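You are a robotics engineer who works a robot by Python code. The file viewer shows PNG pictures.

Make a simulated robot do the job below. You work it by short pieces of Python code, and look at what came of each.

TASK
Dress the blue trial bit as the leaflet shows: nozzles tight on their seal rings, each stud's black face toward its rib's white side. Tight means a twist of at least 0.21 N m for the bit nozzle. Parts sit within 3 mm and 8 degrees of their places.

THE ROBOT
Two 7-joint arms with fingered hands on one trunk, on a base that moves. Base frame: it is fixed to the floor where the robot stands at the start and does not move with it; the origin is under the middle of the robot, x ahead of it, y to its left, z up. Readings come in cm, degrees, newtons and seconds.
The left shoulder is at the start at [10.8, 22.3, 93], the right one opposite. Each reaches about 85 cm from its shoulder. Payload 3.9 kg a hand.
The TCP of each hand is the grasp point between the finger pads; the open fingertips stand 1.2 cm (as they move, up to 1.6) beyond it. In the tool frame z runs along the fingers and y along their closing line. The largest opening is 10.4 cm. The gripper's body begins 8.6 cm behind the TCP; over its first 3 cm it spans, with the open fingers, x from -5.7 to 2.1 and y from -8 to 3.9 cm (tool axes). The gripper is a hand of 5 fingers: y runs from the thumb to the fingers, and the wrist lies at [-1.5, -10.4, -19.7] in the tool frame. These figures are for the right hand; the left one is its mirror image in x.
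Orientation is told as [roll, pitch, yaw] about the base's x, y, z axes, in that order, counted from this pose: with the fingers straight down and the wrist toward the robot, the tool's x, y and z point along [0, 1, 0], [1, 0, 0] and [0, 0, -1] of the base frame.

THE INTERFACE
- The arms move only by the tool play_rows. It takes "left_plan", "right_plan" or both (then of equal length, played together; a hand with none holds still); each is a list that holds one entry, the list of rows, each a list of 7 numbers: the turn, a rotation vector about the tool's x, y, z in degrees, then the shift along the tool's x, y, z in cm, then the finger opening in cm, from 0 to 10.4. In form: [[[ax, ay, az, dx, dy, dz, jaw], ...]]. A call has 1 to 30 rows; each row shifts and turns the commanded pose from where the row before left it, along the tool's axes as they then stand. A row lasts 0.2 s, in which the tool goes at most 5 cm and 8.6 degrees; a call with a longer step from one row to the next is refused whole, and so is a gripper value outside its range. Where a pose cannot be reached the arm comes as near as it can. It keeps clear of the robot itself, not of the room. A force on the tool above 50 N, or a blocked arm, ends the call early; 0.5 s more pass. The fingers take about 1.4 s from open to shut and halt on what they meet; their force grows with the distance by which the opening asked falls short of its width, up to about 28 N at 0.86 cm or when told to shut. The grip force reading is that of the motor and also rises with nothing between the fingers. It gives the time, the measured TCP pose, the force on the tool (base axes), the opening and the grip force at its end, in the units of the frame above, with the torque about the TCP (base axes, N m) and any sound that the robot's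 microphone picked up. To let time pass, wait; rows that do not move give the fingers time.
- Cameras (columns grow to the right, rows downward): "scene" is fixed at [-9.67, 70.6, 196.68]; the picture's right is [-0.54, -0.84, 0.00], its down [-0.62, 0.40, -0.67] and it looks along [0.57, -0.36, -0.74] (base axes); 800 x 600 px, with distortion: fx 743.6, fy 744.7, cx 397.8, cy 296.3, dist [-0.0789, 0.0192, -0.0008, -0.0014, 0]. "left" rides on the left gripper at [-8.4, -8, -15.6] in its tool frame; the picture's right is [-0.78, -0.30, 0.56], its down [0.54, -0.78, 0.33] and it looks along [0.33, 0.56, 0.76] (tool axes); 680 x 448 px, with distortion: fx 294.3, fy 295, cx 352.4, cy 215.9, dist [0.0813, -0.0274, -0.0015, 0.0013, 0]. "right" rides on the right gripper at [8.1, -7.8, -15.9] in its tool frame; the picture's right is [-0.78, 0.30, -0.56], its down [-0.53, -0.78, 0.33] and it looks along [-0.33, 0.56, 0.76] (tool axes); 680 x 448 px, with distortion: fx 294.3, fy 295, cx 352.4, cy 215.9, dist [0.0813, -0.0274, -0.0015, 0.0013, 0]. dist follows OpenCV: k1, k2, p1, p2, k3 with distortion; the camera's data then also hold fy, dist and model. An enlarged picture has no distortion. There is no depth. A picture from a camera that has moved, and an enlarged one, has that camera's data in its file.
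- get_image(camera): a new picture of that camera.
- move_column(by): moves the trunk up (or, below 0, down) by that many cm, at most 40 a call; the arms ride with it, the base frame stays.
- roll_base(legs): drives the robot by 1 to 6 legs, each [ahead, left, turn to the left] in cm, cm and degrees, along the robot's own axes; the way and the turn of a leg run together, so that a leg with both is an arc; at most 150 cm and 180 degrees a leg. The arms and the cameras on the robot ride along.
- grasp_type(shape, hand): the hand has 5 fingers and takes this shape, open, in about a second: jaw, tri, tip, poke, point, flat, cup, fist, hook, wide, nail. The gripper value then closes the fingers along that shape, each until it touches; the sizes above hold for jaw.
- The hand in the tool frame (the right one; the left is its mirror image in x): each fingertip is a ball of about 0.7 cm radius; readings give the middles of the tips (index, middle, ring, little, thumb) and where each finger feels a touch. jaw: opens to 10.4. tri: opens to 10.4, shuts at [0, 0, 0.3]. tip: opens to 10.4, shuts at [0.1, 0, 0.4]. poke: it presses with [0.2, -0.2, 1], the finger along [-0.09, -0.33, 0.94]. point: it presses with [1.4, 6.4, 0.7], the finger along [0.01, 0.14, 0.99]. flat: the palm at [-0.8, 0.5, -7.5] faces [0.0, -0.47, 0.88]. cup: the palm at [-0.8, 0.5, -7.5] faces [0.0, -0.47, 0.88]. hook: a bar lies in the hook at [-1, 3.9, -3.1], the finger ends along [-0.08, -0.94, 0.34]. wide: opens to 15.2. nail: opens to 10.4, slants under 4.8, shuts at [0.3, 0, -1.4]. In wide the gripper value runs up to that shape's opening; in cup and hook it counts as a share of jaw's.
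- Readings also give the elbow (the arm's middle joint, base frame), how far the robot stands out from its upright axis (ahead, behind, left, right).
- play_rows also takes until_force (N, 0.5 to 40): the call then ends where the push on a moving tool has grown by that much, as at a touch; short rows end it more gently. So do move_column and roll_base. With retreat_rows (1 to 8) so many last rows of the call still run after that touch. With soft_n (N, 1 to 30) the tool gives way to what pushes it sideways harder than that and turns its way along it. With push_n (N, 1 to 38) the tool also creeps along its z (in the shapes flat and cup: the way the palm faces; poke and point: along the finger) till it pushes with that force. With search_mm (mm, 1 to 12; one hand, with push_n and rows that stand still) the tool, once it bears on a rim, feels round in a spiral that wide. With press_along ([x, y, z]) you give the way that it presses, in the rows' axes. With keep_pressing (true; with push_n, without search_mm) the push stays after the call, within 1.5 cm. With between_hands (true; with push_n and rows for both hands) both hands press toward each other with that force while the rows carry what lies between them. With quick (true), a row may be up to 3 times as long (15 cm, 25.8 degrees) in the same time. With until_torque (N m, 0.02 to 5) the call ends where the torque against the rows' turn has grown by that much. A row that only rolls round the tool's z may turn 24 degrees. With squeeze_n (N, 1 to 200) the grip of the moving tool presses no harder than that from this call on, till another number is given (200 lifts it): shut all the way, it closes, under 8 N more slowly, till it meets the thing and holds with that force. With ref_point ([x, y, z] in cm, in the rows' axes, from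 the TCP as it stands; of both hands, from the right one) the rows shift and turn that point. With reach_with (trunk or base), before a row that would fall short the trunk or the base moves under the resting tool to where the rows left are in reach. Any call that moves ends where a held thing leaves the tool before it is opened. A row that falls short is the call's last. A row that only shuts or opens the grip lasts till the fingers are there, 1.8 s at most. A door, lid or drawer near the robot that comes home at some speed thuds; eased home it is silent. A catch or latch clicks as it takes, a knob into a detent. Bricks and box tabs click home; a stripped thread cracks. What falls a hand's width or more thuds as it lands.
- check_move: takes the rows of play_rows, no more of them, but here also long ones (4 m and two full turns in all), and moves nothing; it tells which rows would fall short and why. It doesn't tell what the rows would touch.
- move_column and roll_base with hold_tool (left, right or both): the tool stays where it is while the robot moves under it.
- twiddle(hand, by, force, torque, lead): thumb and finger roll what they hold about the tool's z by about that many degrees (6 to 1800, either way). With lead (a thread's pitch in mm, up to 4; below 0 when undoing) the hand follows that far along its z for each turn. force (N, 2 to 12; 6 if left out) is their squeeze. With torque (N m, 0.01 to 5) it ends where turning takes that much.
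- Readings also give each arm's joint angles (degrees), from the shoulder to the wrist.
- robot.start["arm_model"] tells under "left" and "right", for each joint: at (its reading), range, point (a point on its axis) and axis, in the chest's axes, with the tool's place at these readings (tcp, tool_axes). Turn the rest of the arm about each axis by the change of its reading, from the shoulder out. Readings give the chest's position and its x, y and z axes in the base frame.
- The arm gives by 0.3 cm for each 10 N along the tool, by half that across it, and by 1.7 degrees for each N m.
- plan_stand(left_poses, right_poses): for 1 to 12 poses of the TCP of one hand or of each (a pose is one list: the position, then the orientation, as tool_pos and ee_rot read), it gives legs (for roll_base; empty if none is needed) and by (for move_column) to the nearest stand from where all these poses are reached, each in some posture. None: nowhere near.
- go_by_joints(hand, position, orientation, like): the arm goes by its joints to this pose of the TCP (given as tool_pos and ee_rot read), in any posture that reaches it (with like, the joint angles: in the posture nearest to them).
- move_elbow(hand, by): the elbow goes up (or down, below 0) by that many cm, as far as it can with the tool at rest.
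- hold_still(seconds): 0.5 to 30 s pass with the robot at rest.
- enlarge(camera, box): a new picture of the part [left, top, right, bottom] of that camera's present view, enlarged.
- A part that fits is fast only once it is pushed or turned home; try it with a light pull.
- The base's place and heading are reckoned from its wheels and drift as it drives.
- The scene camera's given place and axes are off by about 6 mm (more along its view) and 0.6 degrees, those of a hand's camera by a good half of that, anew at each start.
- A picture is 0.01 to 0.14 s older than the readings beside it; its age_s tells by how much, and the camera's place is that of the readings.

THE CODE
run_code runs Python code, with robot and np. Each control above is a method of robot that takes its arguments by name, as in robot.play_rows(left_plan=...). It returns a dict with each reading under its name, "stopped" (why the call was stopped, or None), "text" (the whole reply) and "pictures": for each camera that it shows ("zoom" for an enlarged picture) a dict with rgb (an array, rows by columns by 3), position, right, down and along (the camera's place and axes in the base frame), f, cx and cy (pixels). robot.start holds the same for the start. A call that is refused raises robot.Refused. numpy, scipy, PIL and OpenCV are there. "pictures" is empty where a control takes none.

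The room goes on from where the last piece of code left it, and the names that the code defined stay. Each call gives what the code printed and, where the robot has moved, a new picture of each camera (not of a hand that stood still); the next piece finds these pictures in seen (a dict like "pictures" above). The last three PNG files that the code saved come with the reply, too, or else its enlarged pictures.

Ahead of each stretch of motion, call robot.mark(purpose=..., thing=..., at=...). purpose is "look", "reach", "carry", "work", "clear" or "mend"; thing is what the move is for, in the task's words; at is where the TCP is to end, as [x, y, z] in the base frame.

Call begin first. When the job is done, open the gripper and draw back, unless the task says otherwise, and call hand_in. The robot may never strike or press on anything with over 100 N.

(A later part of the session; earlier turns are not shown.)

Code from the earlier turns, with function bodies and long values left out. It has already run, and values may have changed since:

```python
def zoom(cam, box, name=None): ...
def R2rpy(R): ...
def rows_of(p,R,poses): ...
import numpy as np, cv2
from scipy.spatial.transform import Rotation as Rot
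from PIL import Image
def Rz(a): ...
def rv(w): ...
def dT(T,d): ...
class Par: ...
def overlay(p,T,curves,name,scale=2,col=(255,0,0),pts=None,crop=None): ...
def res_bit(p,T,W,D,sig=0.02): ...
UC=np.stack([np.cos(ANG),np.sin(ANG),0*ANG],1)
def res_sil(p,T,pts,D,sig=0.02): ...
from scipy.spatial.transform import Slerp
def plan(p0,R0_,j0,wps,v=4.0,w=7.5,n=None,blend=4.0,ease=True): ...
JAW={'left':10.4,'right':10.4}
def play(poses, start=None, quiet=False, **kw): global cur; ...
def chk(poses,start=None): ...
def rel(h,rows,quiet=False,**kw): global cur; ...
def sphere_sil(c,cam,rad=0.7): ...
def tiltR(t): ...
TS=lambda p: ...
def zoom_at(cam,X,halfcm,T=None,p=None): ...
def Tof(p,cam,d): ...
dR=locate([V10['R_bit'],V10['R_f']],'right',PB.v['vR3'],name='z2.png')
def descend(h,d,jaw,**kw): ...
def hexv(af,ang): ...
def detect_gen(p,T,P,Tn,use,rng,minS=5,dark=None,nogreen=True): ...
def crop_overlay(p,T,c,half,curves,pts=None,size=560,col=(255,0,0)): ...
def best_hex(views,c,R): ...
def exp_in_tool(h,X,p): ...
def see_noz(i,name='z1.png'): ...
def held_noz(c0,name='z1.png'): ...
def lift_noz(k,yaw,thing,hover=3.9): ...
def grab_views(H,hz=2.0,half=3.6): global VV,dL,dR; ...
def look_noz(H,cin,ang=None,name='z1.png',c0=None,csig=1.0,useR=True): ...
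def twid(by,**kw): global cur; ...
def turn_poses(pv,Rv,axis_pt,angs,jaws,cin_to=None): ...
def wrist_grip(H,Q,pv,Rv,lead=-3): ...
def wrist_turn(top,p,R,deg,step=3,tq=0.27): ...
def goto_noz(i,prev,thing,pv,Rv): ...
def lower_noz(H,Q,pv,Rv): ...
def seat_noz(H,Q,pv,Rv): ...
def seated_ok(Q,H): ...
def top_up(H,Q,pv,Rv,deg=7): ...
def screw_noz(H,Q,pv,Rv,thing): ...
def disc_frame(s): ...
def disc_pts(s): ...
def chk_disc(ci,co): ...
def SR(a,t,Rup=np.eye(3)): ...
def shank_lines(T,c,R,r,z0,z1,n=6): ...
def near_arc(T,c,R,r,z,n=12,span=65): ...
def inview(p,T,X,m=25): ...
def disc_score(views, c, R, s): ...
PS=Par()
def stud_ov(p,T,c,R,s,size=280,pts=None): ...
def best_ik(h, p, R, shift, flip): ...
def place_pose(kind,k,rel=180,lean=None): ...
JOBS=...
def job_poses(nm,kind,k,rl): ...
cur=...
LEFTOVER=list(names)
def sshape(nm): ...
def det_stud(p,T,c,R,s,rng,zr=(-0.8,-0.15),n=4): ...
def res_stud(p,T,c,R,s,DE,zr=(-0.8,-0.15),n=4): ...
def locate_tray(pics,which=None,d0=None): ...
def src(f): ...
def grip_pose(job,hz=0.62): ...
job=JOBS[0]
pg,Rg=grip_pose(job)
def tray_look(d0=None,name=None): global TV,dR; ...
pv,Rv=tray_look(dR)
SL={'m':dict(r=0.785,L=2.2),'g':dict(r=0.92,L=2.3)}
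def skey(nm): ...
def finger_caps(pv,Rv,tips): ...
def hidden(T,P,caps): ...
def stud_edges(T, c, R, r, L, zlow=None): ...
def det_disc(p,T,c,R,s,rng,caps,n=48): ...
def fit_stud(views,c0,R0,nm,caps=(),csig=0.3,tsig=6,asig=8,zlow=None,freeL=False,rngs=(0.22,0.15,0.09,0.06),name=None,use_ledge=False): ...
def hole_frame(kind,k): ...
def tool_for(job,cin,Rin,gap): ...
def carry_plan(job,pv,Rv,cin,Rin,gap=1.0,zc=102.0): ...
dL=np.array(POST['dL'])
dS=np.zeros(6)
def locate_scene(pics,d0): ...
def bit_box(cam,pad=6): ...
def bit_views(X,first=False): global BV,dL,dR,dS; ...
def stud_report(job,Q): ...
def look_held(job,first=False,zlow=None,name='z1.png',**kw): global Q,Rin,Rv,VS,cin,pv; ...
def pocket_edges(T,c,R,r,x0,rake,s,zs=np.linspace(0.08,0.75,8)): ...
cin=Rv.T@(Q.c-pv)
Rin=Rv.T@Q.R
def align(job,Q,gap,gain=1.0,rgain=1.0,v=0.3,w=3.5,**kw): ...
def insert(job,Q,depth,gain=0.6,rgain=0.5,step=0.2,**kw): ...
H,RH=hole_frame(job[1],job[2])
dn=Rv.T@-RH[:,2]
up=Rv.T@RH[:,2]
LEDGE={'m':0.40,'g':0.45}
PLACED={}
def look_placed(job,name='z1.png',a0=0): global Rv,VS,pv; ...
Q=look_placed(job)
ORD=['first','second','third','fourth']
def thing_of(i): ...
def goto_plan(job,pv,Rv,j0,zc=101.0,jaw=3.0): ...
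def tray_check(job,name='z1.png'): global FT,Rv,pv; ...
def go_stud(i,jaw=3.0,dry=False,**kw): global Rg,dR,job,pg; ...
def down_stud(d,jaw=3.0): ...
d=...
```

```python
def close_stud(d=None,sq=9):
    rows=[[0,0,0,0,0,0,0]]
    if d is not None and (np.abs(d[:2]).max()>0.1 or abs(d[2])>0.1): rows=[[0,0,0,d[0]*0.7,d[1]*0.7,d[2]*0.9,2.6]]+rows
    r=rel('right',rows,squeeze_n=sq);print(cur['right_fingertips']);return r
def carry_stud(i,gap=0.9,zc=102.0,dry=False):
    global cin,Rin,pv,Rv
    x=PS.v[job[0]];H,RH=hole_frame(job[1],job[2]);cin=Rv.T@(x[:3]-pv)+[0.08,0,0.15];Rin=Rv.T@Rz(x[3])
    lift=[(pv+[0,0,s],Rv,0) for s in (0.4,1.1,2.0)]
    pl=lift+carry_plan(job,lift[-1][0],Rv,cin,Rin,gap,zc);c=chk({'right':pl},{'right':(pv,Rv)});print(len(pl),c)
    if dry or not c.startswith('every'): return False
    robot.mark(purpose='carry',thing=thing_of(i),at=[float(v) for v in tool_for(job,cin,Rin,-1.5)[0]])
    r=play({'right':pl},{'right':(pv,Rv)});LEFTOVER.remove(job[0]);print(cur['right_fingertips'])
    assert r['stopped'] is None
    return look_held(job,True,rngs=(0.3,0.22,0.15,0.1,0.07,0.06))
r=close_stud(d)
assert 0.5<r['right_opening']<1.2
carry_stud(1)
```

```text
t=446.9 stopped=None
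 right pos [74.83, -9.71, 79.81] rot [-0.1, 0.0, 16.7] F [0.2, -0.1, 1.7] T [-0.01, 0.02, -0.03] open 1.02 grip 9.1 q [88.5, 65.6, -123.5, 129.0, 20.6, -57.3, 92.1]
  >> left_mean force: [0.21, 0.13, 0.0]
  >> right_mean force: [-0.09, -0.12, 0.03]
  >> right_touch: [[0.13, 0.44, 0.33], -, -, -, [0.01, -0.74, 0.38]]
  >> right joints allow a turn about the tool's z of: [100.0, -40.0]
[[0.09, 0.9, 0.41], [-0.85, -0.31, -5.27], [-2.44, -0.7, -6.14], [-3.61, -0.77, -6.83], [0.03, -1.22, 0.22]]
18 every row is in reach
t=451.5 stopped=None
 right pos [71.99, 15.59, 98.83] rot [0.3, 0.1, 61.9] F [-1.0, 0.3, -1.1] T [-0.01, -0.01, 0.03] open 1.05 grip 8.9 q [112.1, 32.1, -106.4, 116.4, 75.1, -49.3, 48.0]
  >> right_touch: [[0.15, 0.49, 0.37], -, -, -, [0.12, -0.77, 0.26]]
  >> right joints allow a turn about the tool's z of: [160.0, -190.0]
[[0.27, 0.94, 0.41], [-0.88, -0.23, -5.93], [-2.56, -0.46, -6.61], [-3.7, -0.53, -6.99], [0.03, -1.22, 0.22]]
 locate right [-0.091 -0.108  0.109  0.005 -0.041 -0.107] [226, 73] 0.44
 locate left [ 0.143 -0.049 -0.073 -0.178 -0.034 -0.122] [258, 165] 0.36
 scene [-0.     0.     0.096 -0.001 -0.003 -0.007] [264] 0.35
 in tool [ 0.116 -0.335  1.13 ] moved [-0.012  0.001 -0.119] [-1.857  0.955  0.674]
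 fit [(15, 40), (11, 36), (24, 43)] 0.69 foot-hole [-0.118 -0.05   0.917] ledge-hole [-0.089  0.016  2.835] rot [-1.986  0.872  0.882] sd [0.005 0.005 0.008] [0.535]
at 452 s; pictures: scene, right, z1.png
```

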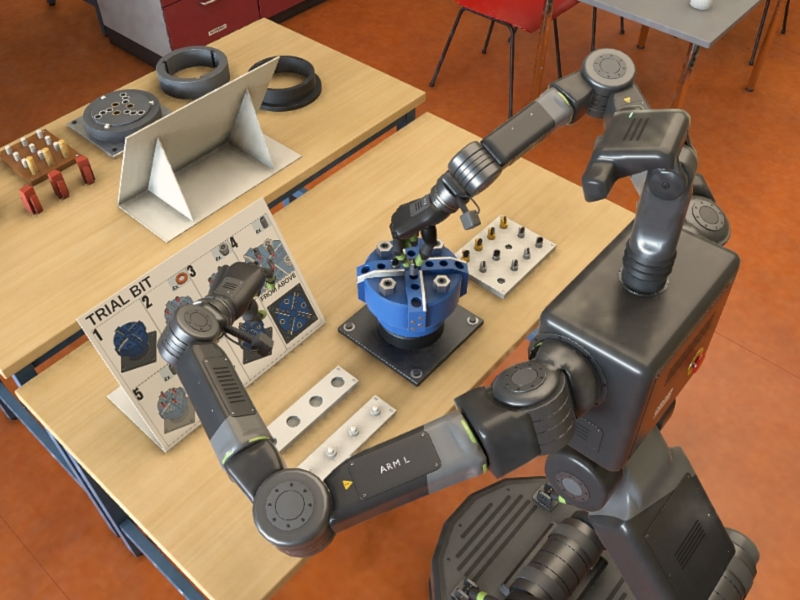

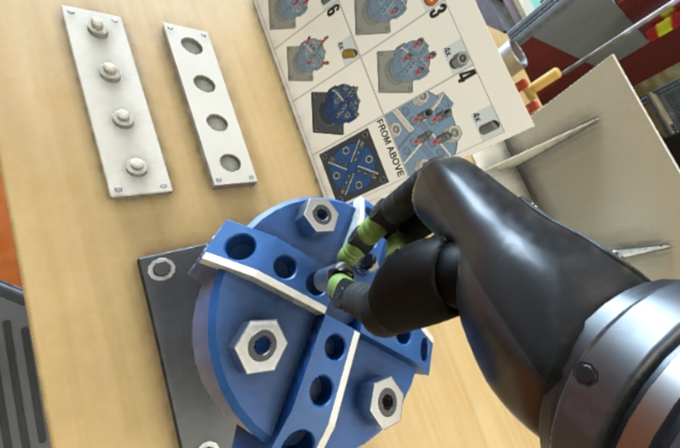

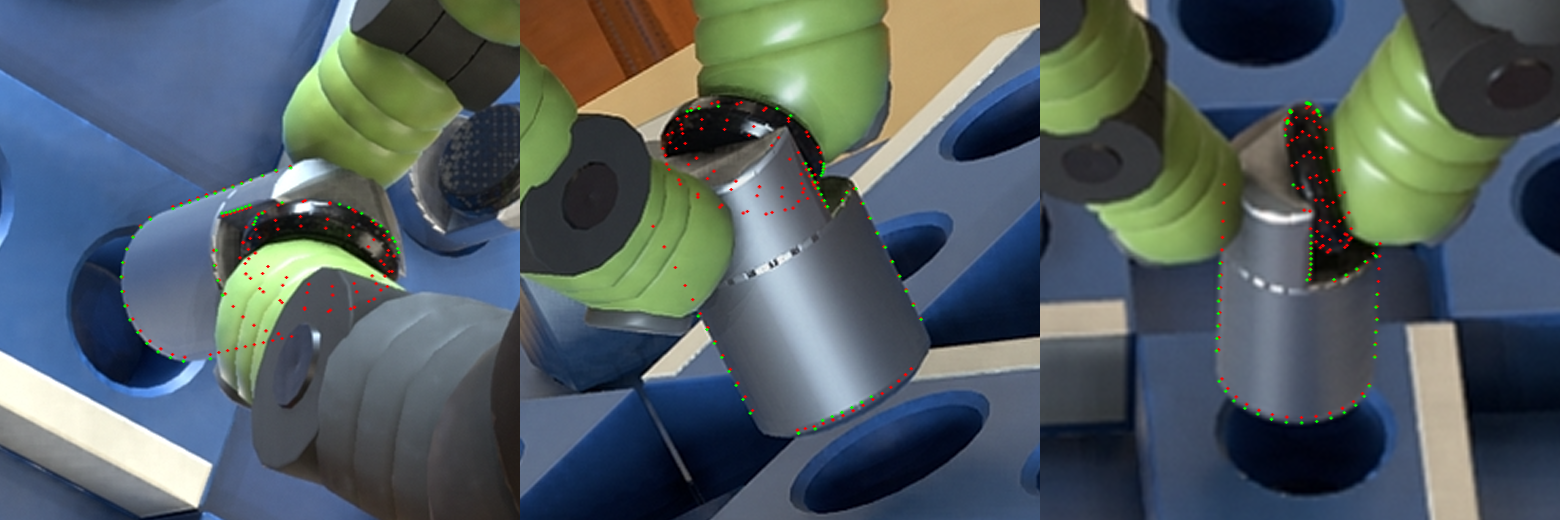

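```python
def insert(job,Q,depth,gain=0.8,rgain=1.0,step=0.2,nc=3,aim=0.0,**kw):
    H,RH=hole_frame(job[1],job[2]);L=SL[skey(job[0])]['L'];foot=Q.c-Q.R[:,2]*L;b=RH.T@(foot-H);ci=Rv.T@(foot-pv)
    w=Rot.from_matrix(RH@Rz(aim)@Q.R.T).as_rotvec(degrees=True)*rgain;tot=b[2]+depth;n=int(np.ceil(tot/step));ps=[]
    for i in range(1,n+1):
        s=min(1,i/nc);R=rv(w*s)@Rv;ps.append((foot+RH@[-b[0]*gain*s,-b[1]*gain*s,-tot*i/n]-R@ci,R,0))
    c=chk({'right':ps},{'right':(pv,Rv)});assert c.startswith('every'),c
    return play({'right':ps},{'right':(pv,Rv)},**kw)
insert(job,Q,2.05,until_force=6,aim=1)
look_held(job);print(cur['right_fingertips'])
```

```text
t=455.2 stopped=stopped in row 15 (right hand): the force on the tool changed by as much as was asked; the commanded pose now lies on the row's line, as far along as the tool got
 right pos [72.01, 15.59, 96.39] rot [-1.9, 0.9, 61.9] F [1.0, 0.8, 2.7] T [0.02, 0.0, 0.01] open 1.08 grip 8.6 q [109.7, 30.5, -108.7, 117.0, 68.7, -49.5, 51.5]
  >> right_touch: [[0.05, 0.48, 0.37], -, -, -, [0.09, -0.7, 0.38]]
  >> right joints allow a turn about the tool's z of: [140.0, -200.0]
  >> stopped in row 15 (right hand): the force on the tool changed by as much as was asked; the commanded pose now lies on the row's line, as far along as the tool got
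 locate right [-0.183 -0.089  0.07   0.032  0.006  0.   ] [206, 72] 0.44
 locate left [ 0.138 -0.037 -0.062 -0.173 -0.021 -0.133] [211, 113] 0.36
 scene [-0.     0.     0.129 -0.    -0.003 -0.008] [204] 0.38
 in tool [ 0.103 -0.269  1.07 ] moved [-0.012  0.066 -0.06 ] [ 2.     1.731 -3.087]
 fit [(17, 14), (12, 10), (25, 13)] 0.59 foot-hole [-0.061  0.07  -1.513] ledge-hole [-0.002 -0.003  0.404] rot [ 2.147  1.786 -2.199] sd [0.014 0.013 0.013] [0.851]
[[0.27, 0.94, 0.41], [-0.88, -0.23, -5.93], [-2.56, -0.46, -6.61], [-3.7, -0.53, -6.99], [0.15, -1.22, 0.15]]
at 455 s; pictures: scene, right, z1.png
```

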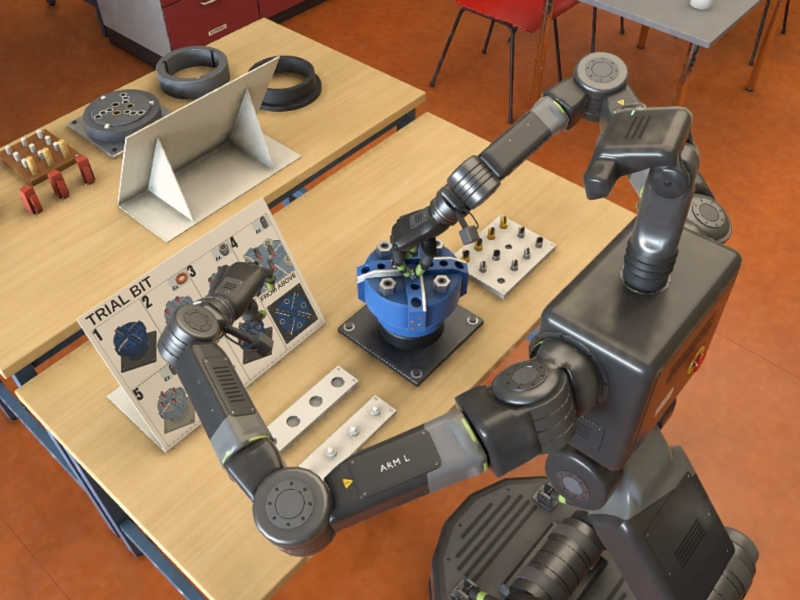

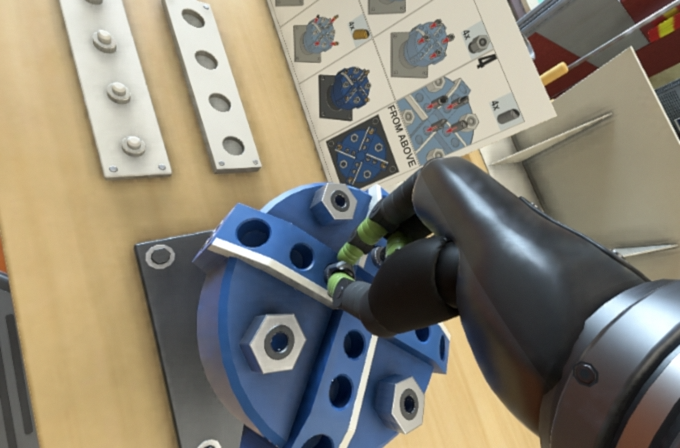

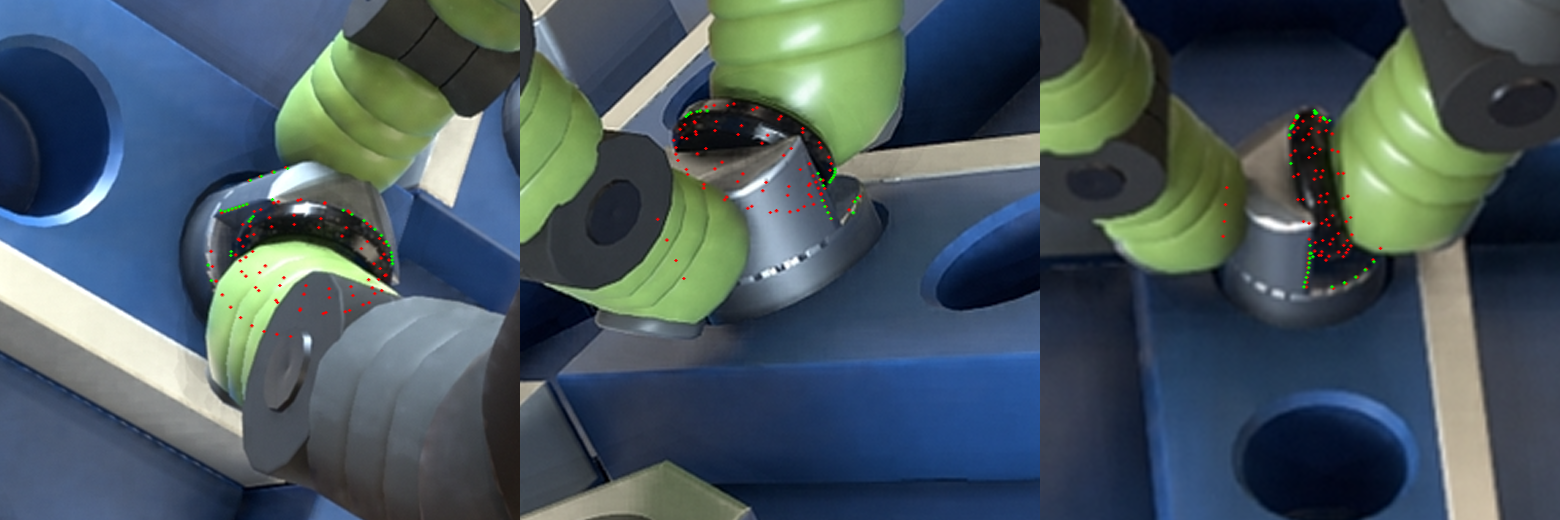

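```python
def release(i,Q,jaw=2.6,aim=0.5,lift=0.08):
    H,RH=hole_frame(job[1],job[2]);a=Rot.from_matrix(RH.T@Q.R).as_rotvec(degrees=True)[2];n=RH[:,2];da=aim-a if abs(aim-a)>1.6 else 0
    robot.mark(purpose='clear',thing=thing_of(i),at=[float(v) for v in pv+n*2.3])
    Rr=rv(n*da);p1=Q.c+Rr@(pv-Q.c)+n*lift;R1=Rr@Rv
    ps=[(p1,R1,0),(p1,R1,jaw),(p1+n*0.8,R1,jaw),(p1+n*2.2,R1,3.0)]
    rows=rows_of(pv,Rv,ps);rows[1][:6]=[0]*6
    r=rel('right',rows);return look_placed(job)
Q=release(1,Q)
```

```text
t=457.3 stopped=None
 right pos [71.94, 15.43, 98.5] rot [-1.9, 1.0, 64.6] F [0.5, 0.1, -0.2] T [0.01, 0.03, -0.01] open 3.03 grip 0.1 q [111.8, 31.3, -107.0, 116.3, 74.8, -49.5, 45.2]
  >> right joints allow a turn about the tool's z of: [160.0, -190.0]
 locate right [-0.07  -0.054  0.079  0.115  0.058  0.057] [234, 92] 0.48
 locate left [ 0.153 -0.073 -0.071 -0.183 -0.04  -0.101] [248, 171] 0.33
 scene [ 0.     0.     0.07   0.002  0.002 -0.007] [227] 0.41
 fit [(32, 24), (13, 16), (36, 18)] 0.68 foot-hole [ 0.01  -0.019 -1.484] ledge-hole [ 0.018 -0.014  0.436] rot [-0.145  0.236 -1.931] sd [0.008 0.006 0.011] [0.579]
at 457 s; pictures: scene, right, z1.png
```

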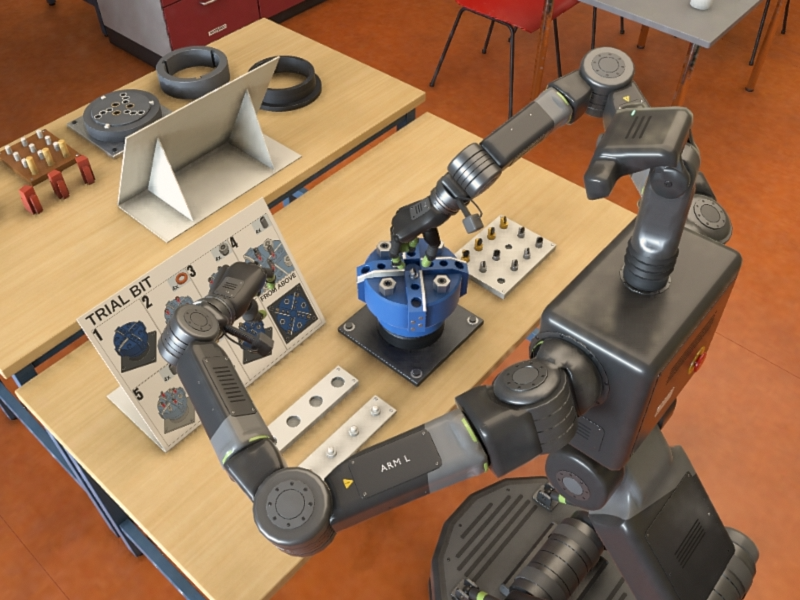

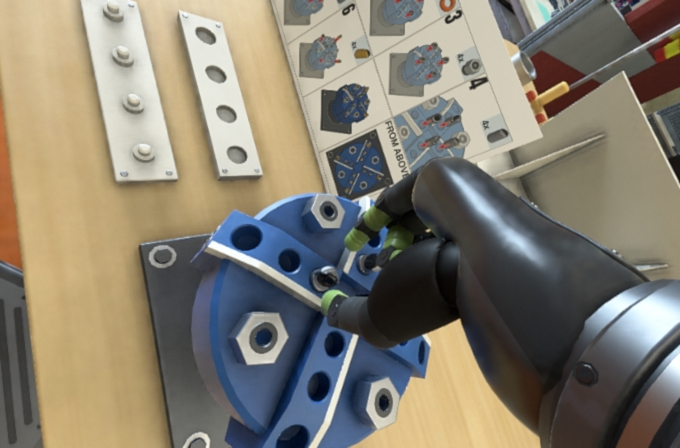

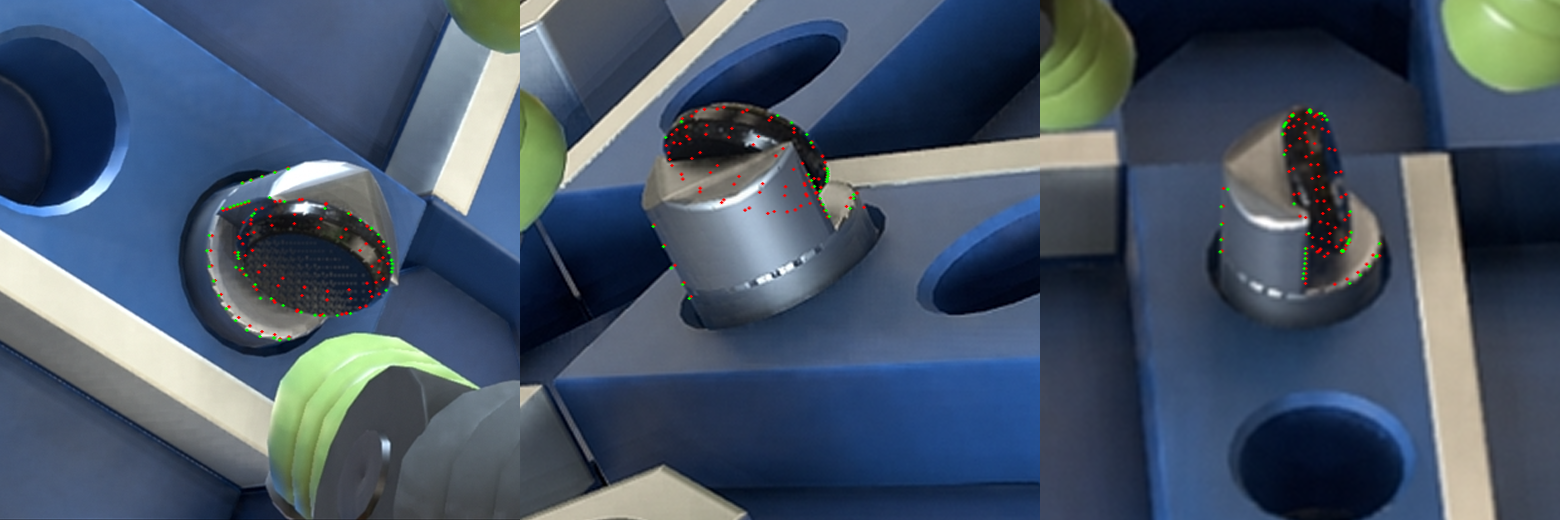

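```python
d=go_stud(2)
if d is not False: d=down_stud(d)
```

```text
('m0', 1, 3, 180) 14 every row is in reach
t=461.1 stopped=None
 right pos [79.65, -7.96, 82.19] rot [0.0, 0.1, 41.5] F [-0.3, 0.4, -0.6] T [0.0, 0.0, -0.02] open 3.04 grip 0.0 q [95.0, 66.7, -120.9, 117.7, 45.7, -34.8, 49.6]
  >> right joints allow a turn about the tool's z of: [140.0, -10.0]
 tray [-0.057  0.024  0.048  0.158 -0.169  0.278] 4 0.59
 seen [79.625 -7.966 82.239] [ 0.177 -0.077 41.669] to go [-0.015 -0.106  2.384] turn [ 0.077 -0.177 -0.048] own fit [-0.004 -0.006  0.001] [0.1] [(33, 29)]
t=462.4 stopped=None
 right pos [79.53, -8.15, 79.8] rot [-0.1, 0.0, 41.6] F [0.1, 0.4, -0.6] T [-0.01, 0.0, -0.02] open 3.04 grip 0.0 q [90.6, 65.7, -120.1, 115.7, 41.0, -33.0, 52.5]
  >> right joints allow a turn about the tool's z of: [140.0, -10.0]
 tray [ 0.042 -0.035  0.042  0.137 -0.111  0.327] 3 0.53
 seen [79.528 -8.111 79.889] [ 0.229  0.013 41.496] to go [0.036 0.066 0.034] turn [-0.012 -0.229 -0.221] own fit [-0.02  -0.006  0.004] [0.288] [(28, 28)]
at 462 s; pictures: scene, right, z1.png
```

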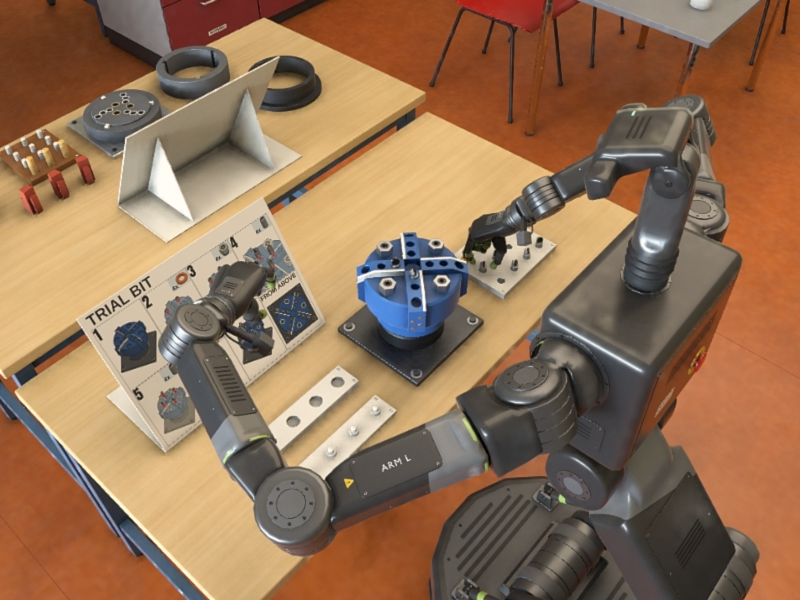

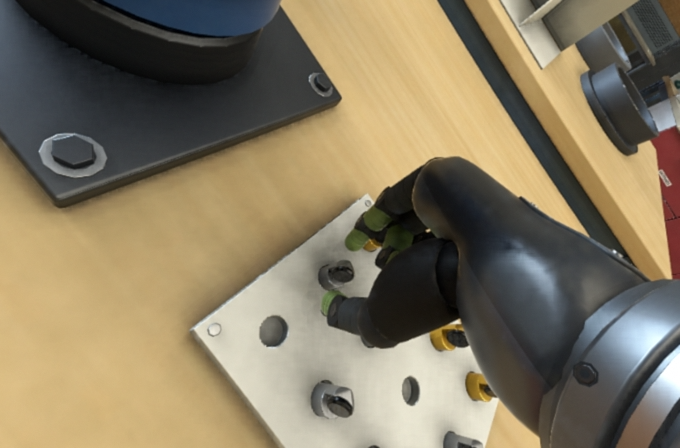

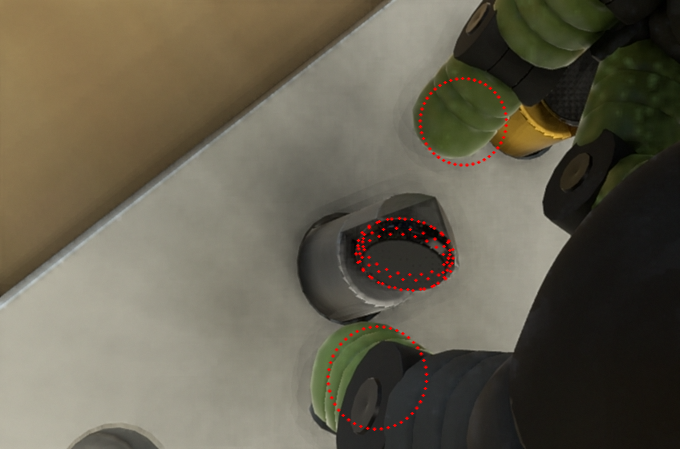

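```python
r=close_stud(d)
assert 0.5<r['right_opening']<1.3
print(carry_stud(2))
```

```text
t=464.2 stopped=None
 right pos [79.53, -8.15, 79.82] rot [-0.1, 0.0, 41.6] F [-0.4, 1.2, 0.4] T [-0.02, -0.01, 0.09] open 0.7 grip 9.1 q [90.6, 65.7, -120.1, 115.8, 40.9, -33.0, 52.5]
  >> left_mean force: [0.01, -0.09, 0.09]
  >> right_mean force: [0.09, 0.23, 0.19]
  >> right_touch: [[-0.03, 0.58, 0.43], -, -, -, [0.01, -0.6, 0.44]]
  >> right joints allow a turn about the tool's z of: [140.0, -10.0]
[[0.12, 1.0, 0.41], [-0.88, -0.43, -5.36], [-2.46, -0.64, -6.11], [-3.66, -0.79, -6.7], [0.03, -1.25, 0.33]]
23 every row is in reach
t=469.8 stopped=None
 right pos [72.85, 11.27, 98.85] rot [0.2, 0.3, 152.0] F [0.0, 0.5, -0.8] T [0.01, -0.05, -0.01] open 0.58 grip 8.9 q [99.5, 26.6, -96.8, 83.6, 133.0, -81.3, -82.9]
  >> right_touch: [[-0.06, 0.63, 0.4], -, -, -, [-0.04, -0.62, 0.47]]
  >> right joints allow a turn about the tool's z of: [80.0, -110.0]
[[0.12, 1.0, 0.41], [-0.77, -0.2, -5.94], [-2.62, -0.4, -6.65], [-3.67, -0.51, -7.03], [0.0, -1.13, 0.32]]
 locate right [ 0.194 -0.09   0.14  -0.007  0.079  0.001] [228, 74] 0.38
 locate left [ 0.157 -0.093 -0.059  0.018 -0.017 -0.159] [255, 123] 0.41
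 scene [ 0.     0.     0.042  0.004 -0.    -0.004] [249] 0.33
 in tool [ 0.068 -0.222  1.325] moved [-0.142  0.012  0.08 ] [-0.457  1.723 -1.867]
 fit [(23, 39), (6, 38), (0, 28)] 0.56 foot-hole [-0.223  0.151  0.717] ledge-hole [-0.176  0.165  2.636] rot [-0.425  1.393 -1.543] sd [0.004 0.007 0.007] [0.716]
(array([-0.223,  0.151,  0.717]), array([-0.425,  1.393, -1.543]))
at 470 s; pictures: scene, right, z1.png
```

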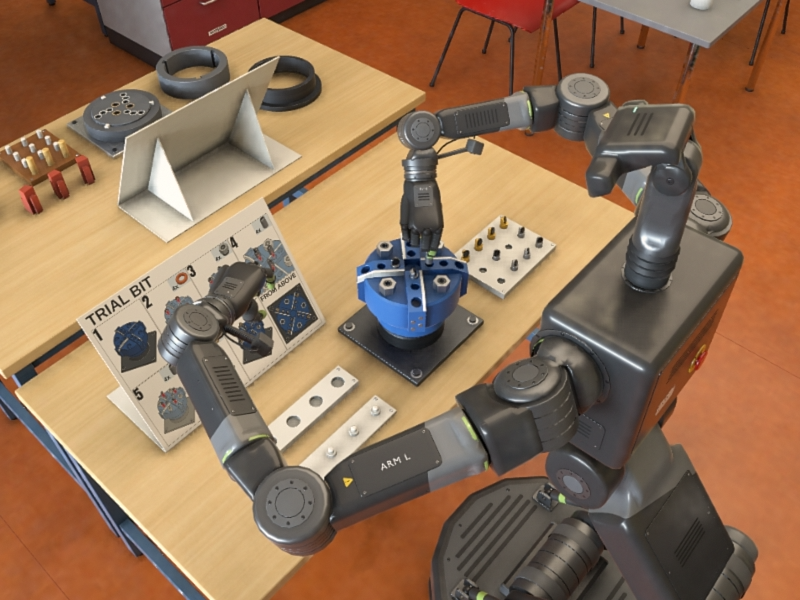

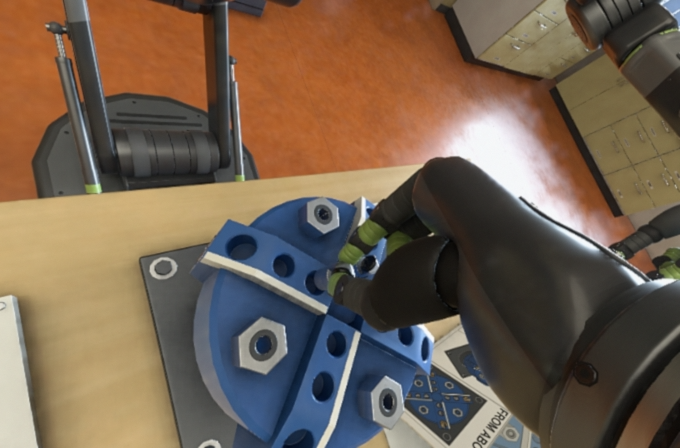

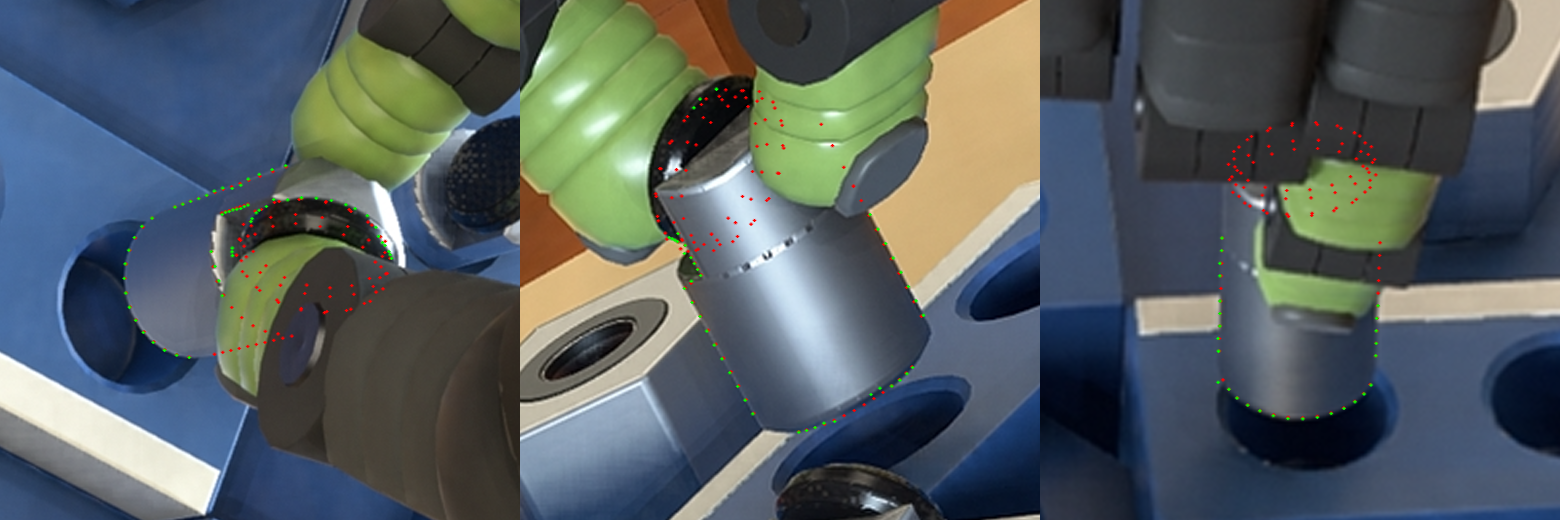

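```python
def big_ov(Q,vs=None,name='z2.png',half=1.9,size=760):
    ims=[];k=skey(job[0])
    for p,T in (vs or VS[:2]):
        P,Tn,K=stud_edges(T,Q.c,Q.R,SL[k]['r'],SL[k]['L']);ims.append(crop_overlay(p,T,Q.c-Q.R[:,2]*0.3,half,[(disc_pts(sshape(job[0]))@Q.R.T+Q.c)[::4],P[K>=0],(UC*SL[k]['r'])[::4]@Q.R.T+Q.c],size=size))
    Image.fromarray(np.hstack(ims)).save(name)
big_ov(Q,name='z1.png')
caps=finger_caps(pv,Rv,cur['right_fingertips'])
for dz,da in ((0.12,0),(0.12,6),(0,6),(0,-6)):
    q=fit_stud(VS,Q.c+[0,0,dz],Q.R@Rz(da),job[0],caps,freeL=True,rngs=(0.12,0.1,0.08,0.06));stud_report(job,q);print(q.v['L'])
    if (dz,da)==(0.12,0): big_ov(q)
```

```text
fit [(21, 39), (10, 38), (0, 29)] 0.51 foot-hole [-0.229  0.162  0.812] ledge-hole [-0.148  0.146  2.73 ] rot [ 0.461  2.407 -1.345] sd [0.005 0.007 0.012] [0.742]
[2.015]
 fit [(22, 39), (10, 40), (0, 29)] 0.53 foot-hole [-0.229  0.162  0.811] ledge-hole [-0.147  0.145  2.73 ] rot [ 0.499  2.461 -1.495] sd [0.005 0.007 0.011] [0.735]
[2.014]
 fit [(21, 39), (10, 39), (0, 29)] 0.52 foot-hole [-0.229  0.162  0.812] ledge-hole [-0.148  0.146  2.73 ] rot [ 0.442  2.419 -1.436] sd [0.005 0.007 0.012] [0.734]
[2.015]
 fit [(21, 39), (10, 41), (0, 29)] 0.53 foot-hole [-0.229  0.162  0.812] ledge-hole [-0.148  0.146  2.731] rot [ 0.437  2.43  -1.539] sd [0.005 0.007 0.011] [0.737]
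[2.013]
at 470 s; pictures: z1.png, z2.png
```

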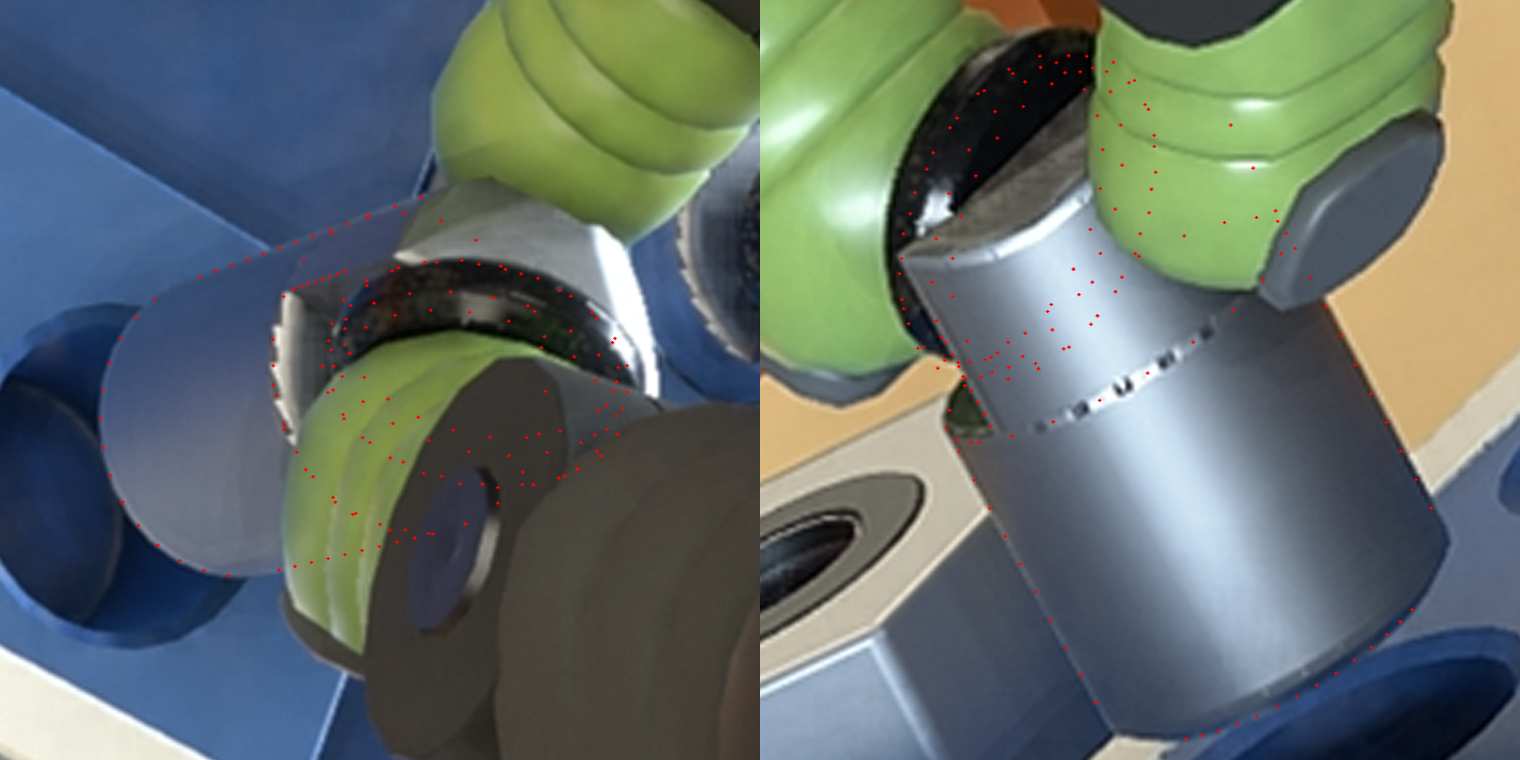

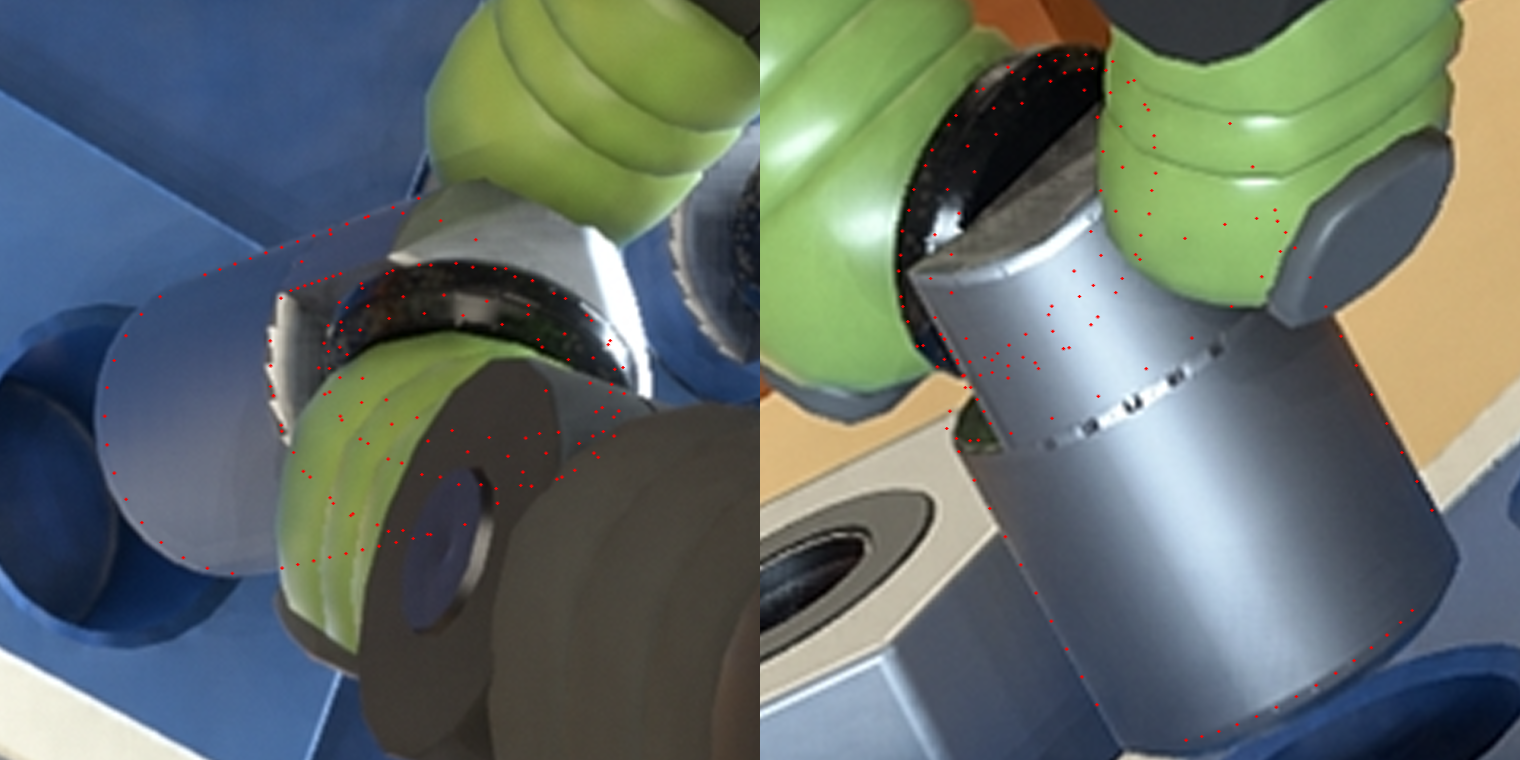

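```python
def joint_fit(items,key,rngs=(0.16,0.12,0.09,0.07,0.06),ssig=(1e-3,.05,.1,.05,.04,2),name='z1.png'):
    # items: (views,c0,R0,caps,zlow,csig,tsig)
    pk='sm' if key=='m' else 'sg';J=Par();J.add('s',PS.v[pk],ssig);J.add('L',[SL[key]['L']],0.15);J.add('r',[SL[key]['r']],0.02)
    for i,it in enumerate(items): J.add('c%d'%i,it[1],it[5]);J.add('t%d'%i,[0,0],it[6]);J.add('a%d'%i,[0],10)
    RR=lambda v,i:items[i][2]@tiltR(v['t%d'%i])@Rz(v['a%d'%i][0])
    for rng in rngs:
        Ds=[]
        for i,it in enumerate(items):
            R=RR(J.v,i);c=J.v['c%d'%i]
            for p,T in it[0]:
                P,Tn,K=stud_edges(T,c,R,J.v['r'][0],J.v['L'][0],it[4]);use=(K>=0)&~hidden(T,P,it[3])
                Ds.append((i,p,T,det_disc(p,T,c,R,J.v['s'],rng,it[3]),detect_gen(p,T,P,Tn,use,rng,minS=3.5,nogreen=False)))
        def f(v):
            out=[];dp0=disc_pts(v['s'])
            for i,p,T,D,E in Ds:
                R=RR(v,i);c=v['c%d'%i];out.append(res_sil(p,T,dp0@R.T+c,D,0.03))
                if len(E['idx']): out.append(res_bit(p,T,stud_edges(T,c,R,v['r'][0],v['L'][0])[0],E,0.03))
            return np.concatenate(out)
        o=J.solve(f,max_nfev=10)
    print('shape',J.v['s'],J.sd['s'],J.v['L'],J.v['r'],'rms',np.std(o.fun))
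    for i,it in enumerate(items): print(i,it[2].T@(J.v['c%d'%i]-it[1]),J.v['t%d'%i],J.v['a%d'%i])
    ims=[crop_overlay(p,T,J.v['c%d'%i]+RR(J.v,i)[:,2]*0.3,1.6,[(disc_pts(J.v['s'])@RR(J.v,i).T+J.v['c%d'%i])[::5]],list(D['uv'])+list(E['uv']),size=400) for i,p,T,D,E in Ds]
    while len(ims)%4: ims.append(ims[0]*0)
    Image.fromarray(np.vstack([np.hstack(ims[i:i+4]) for i in range(0,len(ims),4)])).save(name);return J
items=[(VS,Q.c,Q.R,caps,None,0.3,5)]
for kk in ((1,1),(1,2)):
    H,RH=hole_frame(*kk);pl_=zoom_at('left',H,3);ps_=zoom_at('scene',H,3);vs=[(pl_,Tof(pl_,'left',dL)),(ps_,dT(TS(ps_),dS))]
    items.append((vs,H+RH[:,2]*0.41,RH,caps,-0.3,[.03,.03,.1],0.7))
J=joint_fit(items,'m')
```

```text
shape [ 0.809  0.134  0.747  0.733  0.3   16.853] [0.001 0.008 0.012 0.005 0.017 1.02 ] [1.98] [0.797] rms 0.5362106322985406
0 [ 0.018 -0.006  0.062] [0.333 0.866] [0.315]
1 [-0.016  0.036 -0.033] [-0.336 -0.289] [-3.176]
2 [ 0.002 -0.038 -0.016] [0.291 0.503] [-2.295]
at 470 s; pictures: z1.png
```

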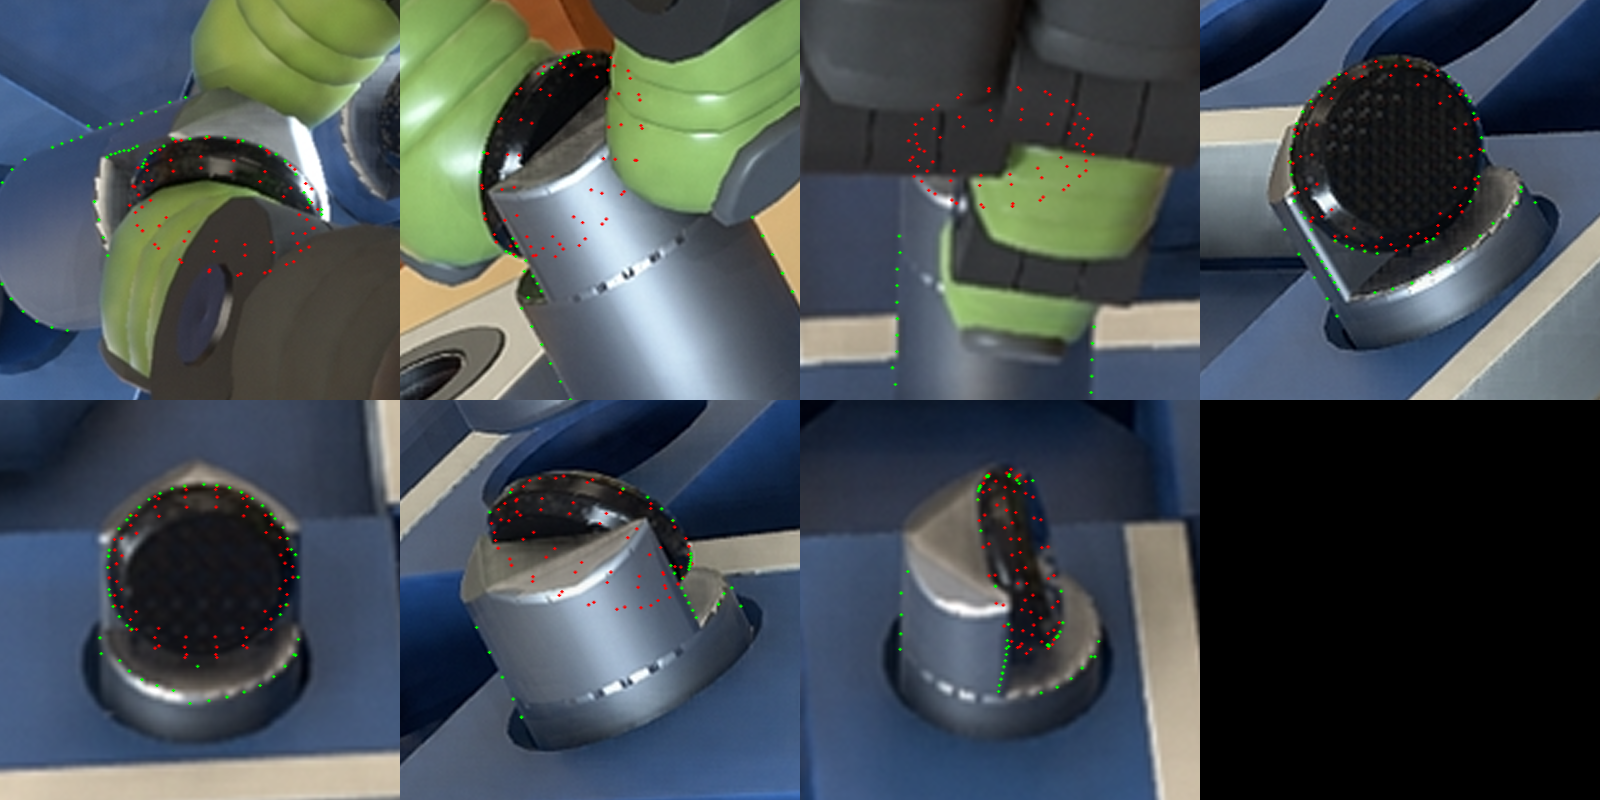

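```python
dz=J.v['s'][2]-PS.v['sm'][2];PS.v['sm']=np.r_[0.80,J.v['s'][1:]]
for nm in PS.v:
    if nm[0] in 'mf' and len(nm)==2 and nm[1].isdigit(): PS.v[nm][2]-=dz
SL['m']=dict(r=0.795,L=1.98);LEDGE['m']=0.39
Q=fit_stud(VS,Q.c+[0,0,.06],Q.R,job[0],caps,rngs=(0.12,0.1,0.08,0.06));b,w=stud_report(job,Q);cin=Rv.T@(Q.c-pv);Rin=Rv.T@Q.R
align(job,Q,0.22,gain=0.85)
b,w=look_held(job)
if np.hypot(b[0],b[1])<0.14:
    insert(job,Q,2.1,gain=0.6,nc=2,aim=1.5,until_force=6)
    b,w=look_held(job,tsig=1.5)
```

```text
fit [(21, 39), (10, 38), (0, 28)] 0.49 foot-hole [-0.234  0.156  0.715] ledge-hole [-0.156  0.158  2.693] rot [-0.09  2.27 -1.42] sd [0.004 0.007 0.007] [0.693]
t=470.4 stopped=None
 right pos [72.65, 11.07, 98.46] rot [0.6, 2.5, 153.5] F [-0.8, 0.4, -1.1] T [-0.02, 0.02, 0.02] open 0.58 grip 8.8 q [99.9, 25.9, -97.4, 84.2, 131.3, -81.6, -83.0]
  >> right_touch: [[0.0, 0.66, 0.4], -, -, -, [0.11, -0.62, 0.4]]
  >> right joints allow a turn about the tool's z of: [260.0, -110.0]
 locate right [ 0.173 -0.069  0.189 -0.079  0.046 -0.042] [225, 84] 0.38
 locate left [ 0.148 -0.093 -0.055  0.026  0.001 -0.166] [251, 116] 0.4
 scene [ 0.     0.     0.043  0.004 -0.    -0.005] [247] 0.4
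 in tool [ 0.074 -0.243  1.263] moved [-0.001 -0.    -0.004] [-0.402 -0.283  0.065]
 fit [(17, 39), (12, 40), (0, 26)] 0.51 foot-hole [-0.104 -0.031  0.316] ledge-hole [-0.11  -0.003  2.295] rot [-0.816 -0.181  0.192] sd [0.004 0.007 0.007] [0.687]
t=473.7 stopped=stopped in row 13 (right hand): the force on the tool changed by as much as was asked; the commanded pose now lies on the row's line, as far along as the tool got
 right pos [72.89, 11.17, 96.5] rot [-0.3, 2.3, 154.8] F [0.2, -1.3, 2.0] T [-0.07, 0.04, -0.03] open 0.6 grip 8.7 q [97.4, 26.0, -97.1, 84.1, 129.6, -80.7, -85.2]
  >> right_touch: [[-0.07, 0.42, 0.41], -, -, -, [0.12, -0.64, 0.35]]
  >> right joints allow a turn about the tool's z of: [70.0, -110.0]
  >> stopped in row 13 (right hand): the force on the tool changed by as much as was asked; the commanded pose now lies on the row's line, as far along as the tool got
 locate right [ 0.197 -0.032  0.255 -0.042  0.028  0.061] [213, 74] 0.47
 locate left [ 0.147 -0.071 -0.05   0.035  0.007 -0.179] [220, 90] 0.42
 scene [ 0.     0.     0.036  0.003 -0.001 -0.005] [209] 0.34
 in tool [ 0.146 -0.278  1.199] moved [ 0.073 -0.035 -0.065] [-0.592  0.298 -0.508]
 fit [(18, 16), (11, 10), (0, 1)] 0.47 foot-hole [-0.017  0.001 -1.575] ledge-hole [-0.002  0.02   0.405] rot [-0.54   0.431  0.901] sd [0.01  0.018 0.011] [0.675]
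at 474 s; pictures: scene, right, z1.png
```

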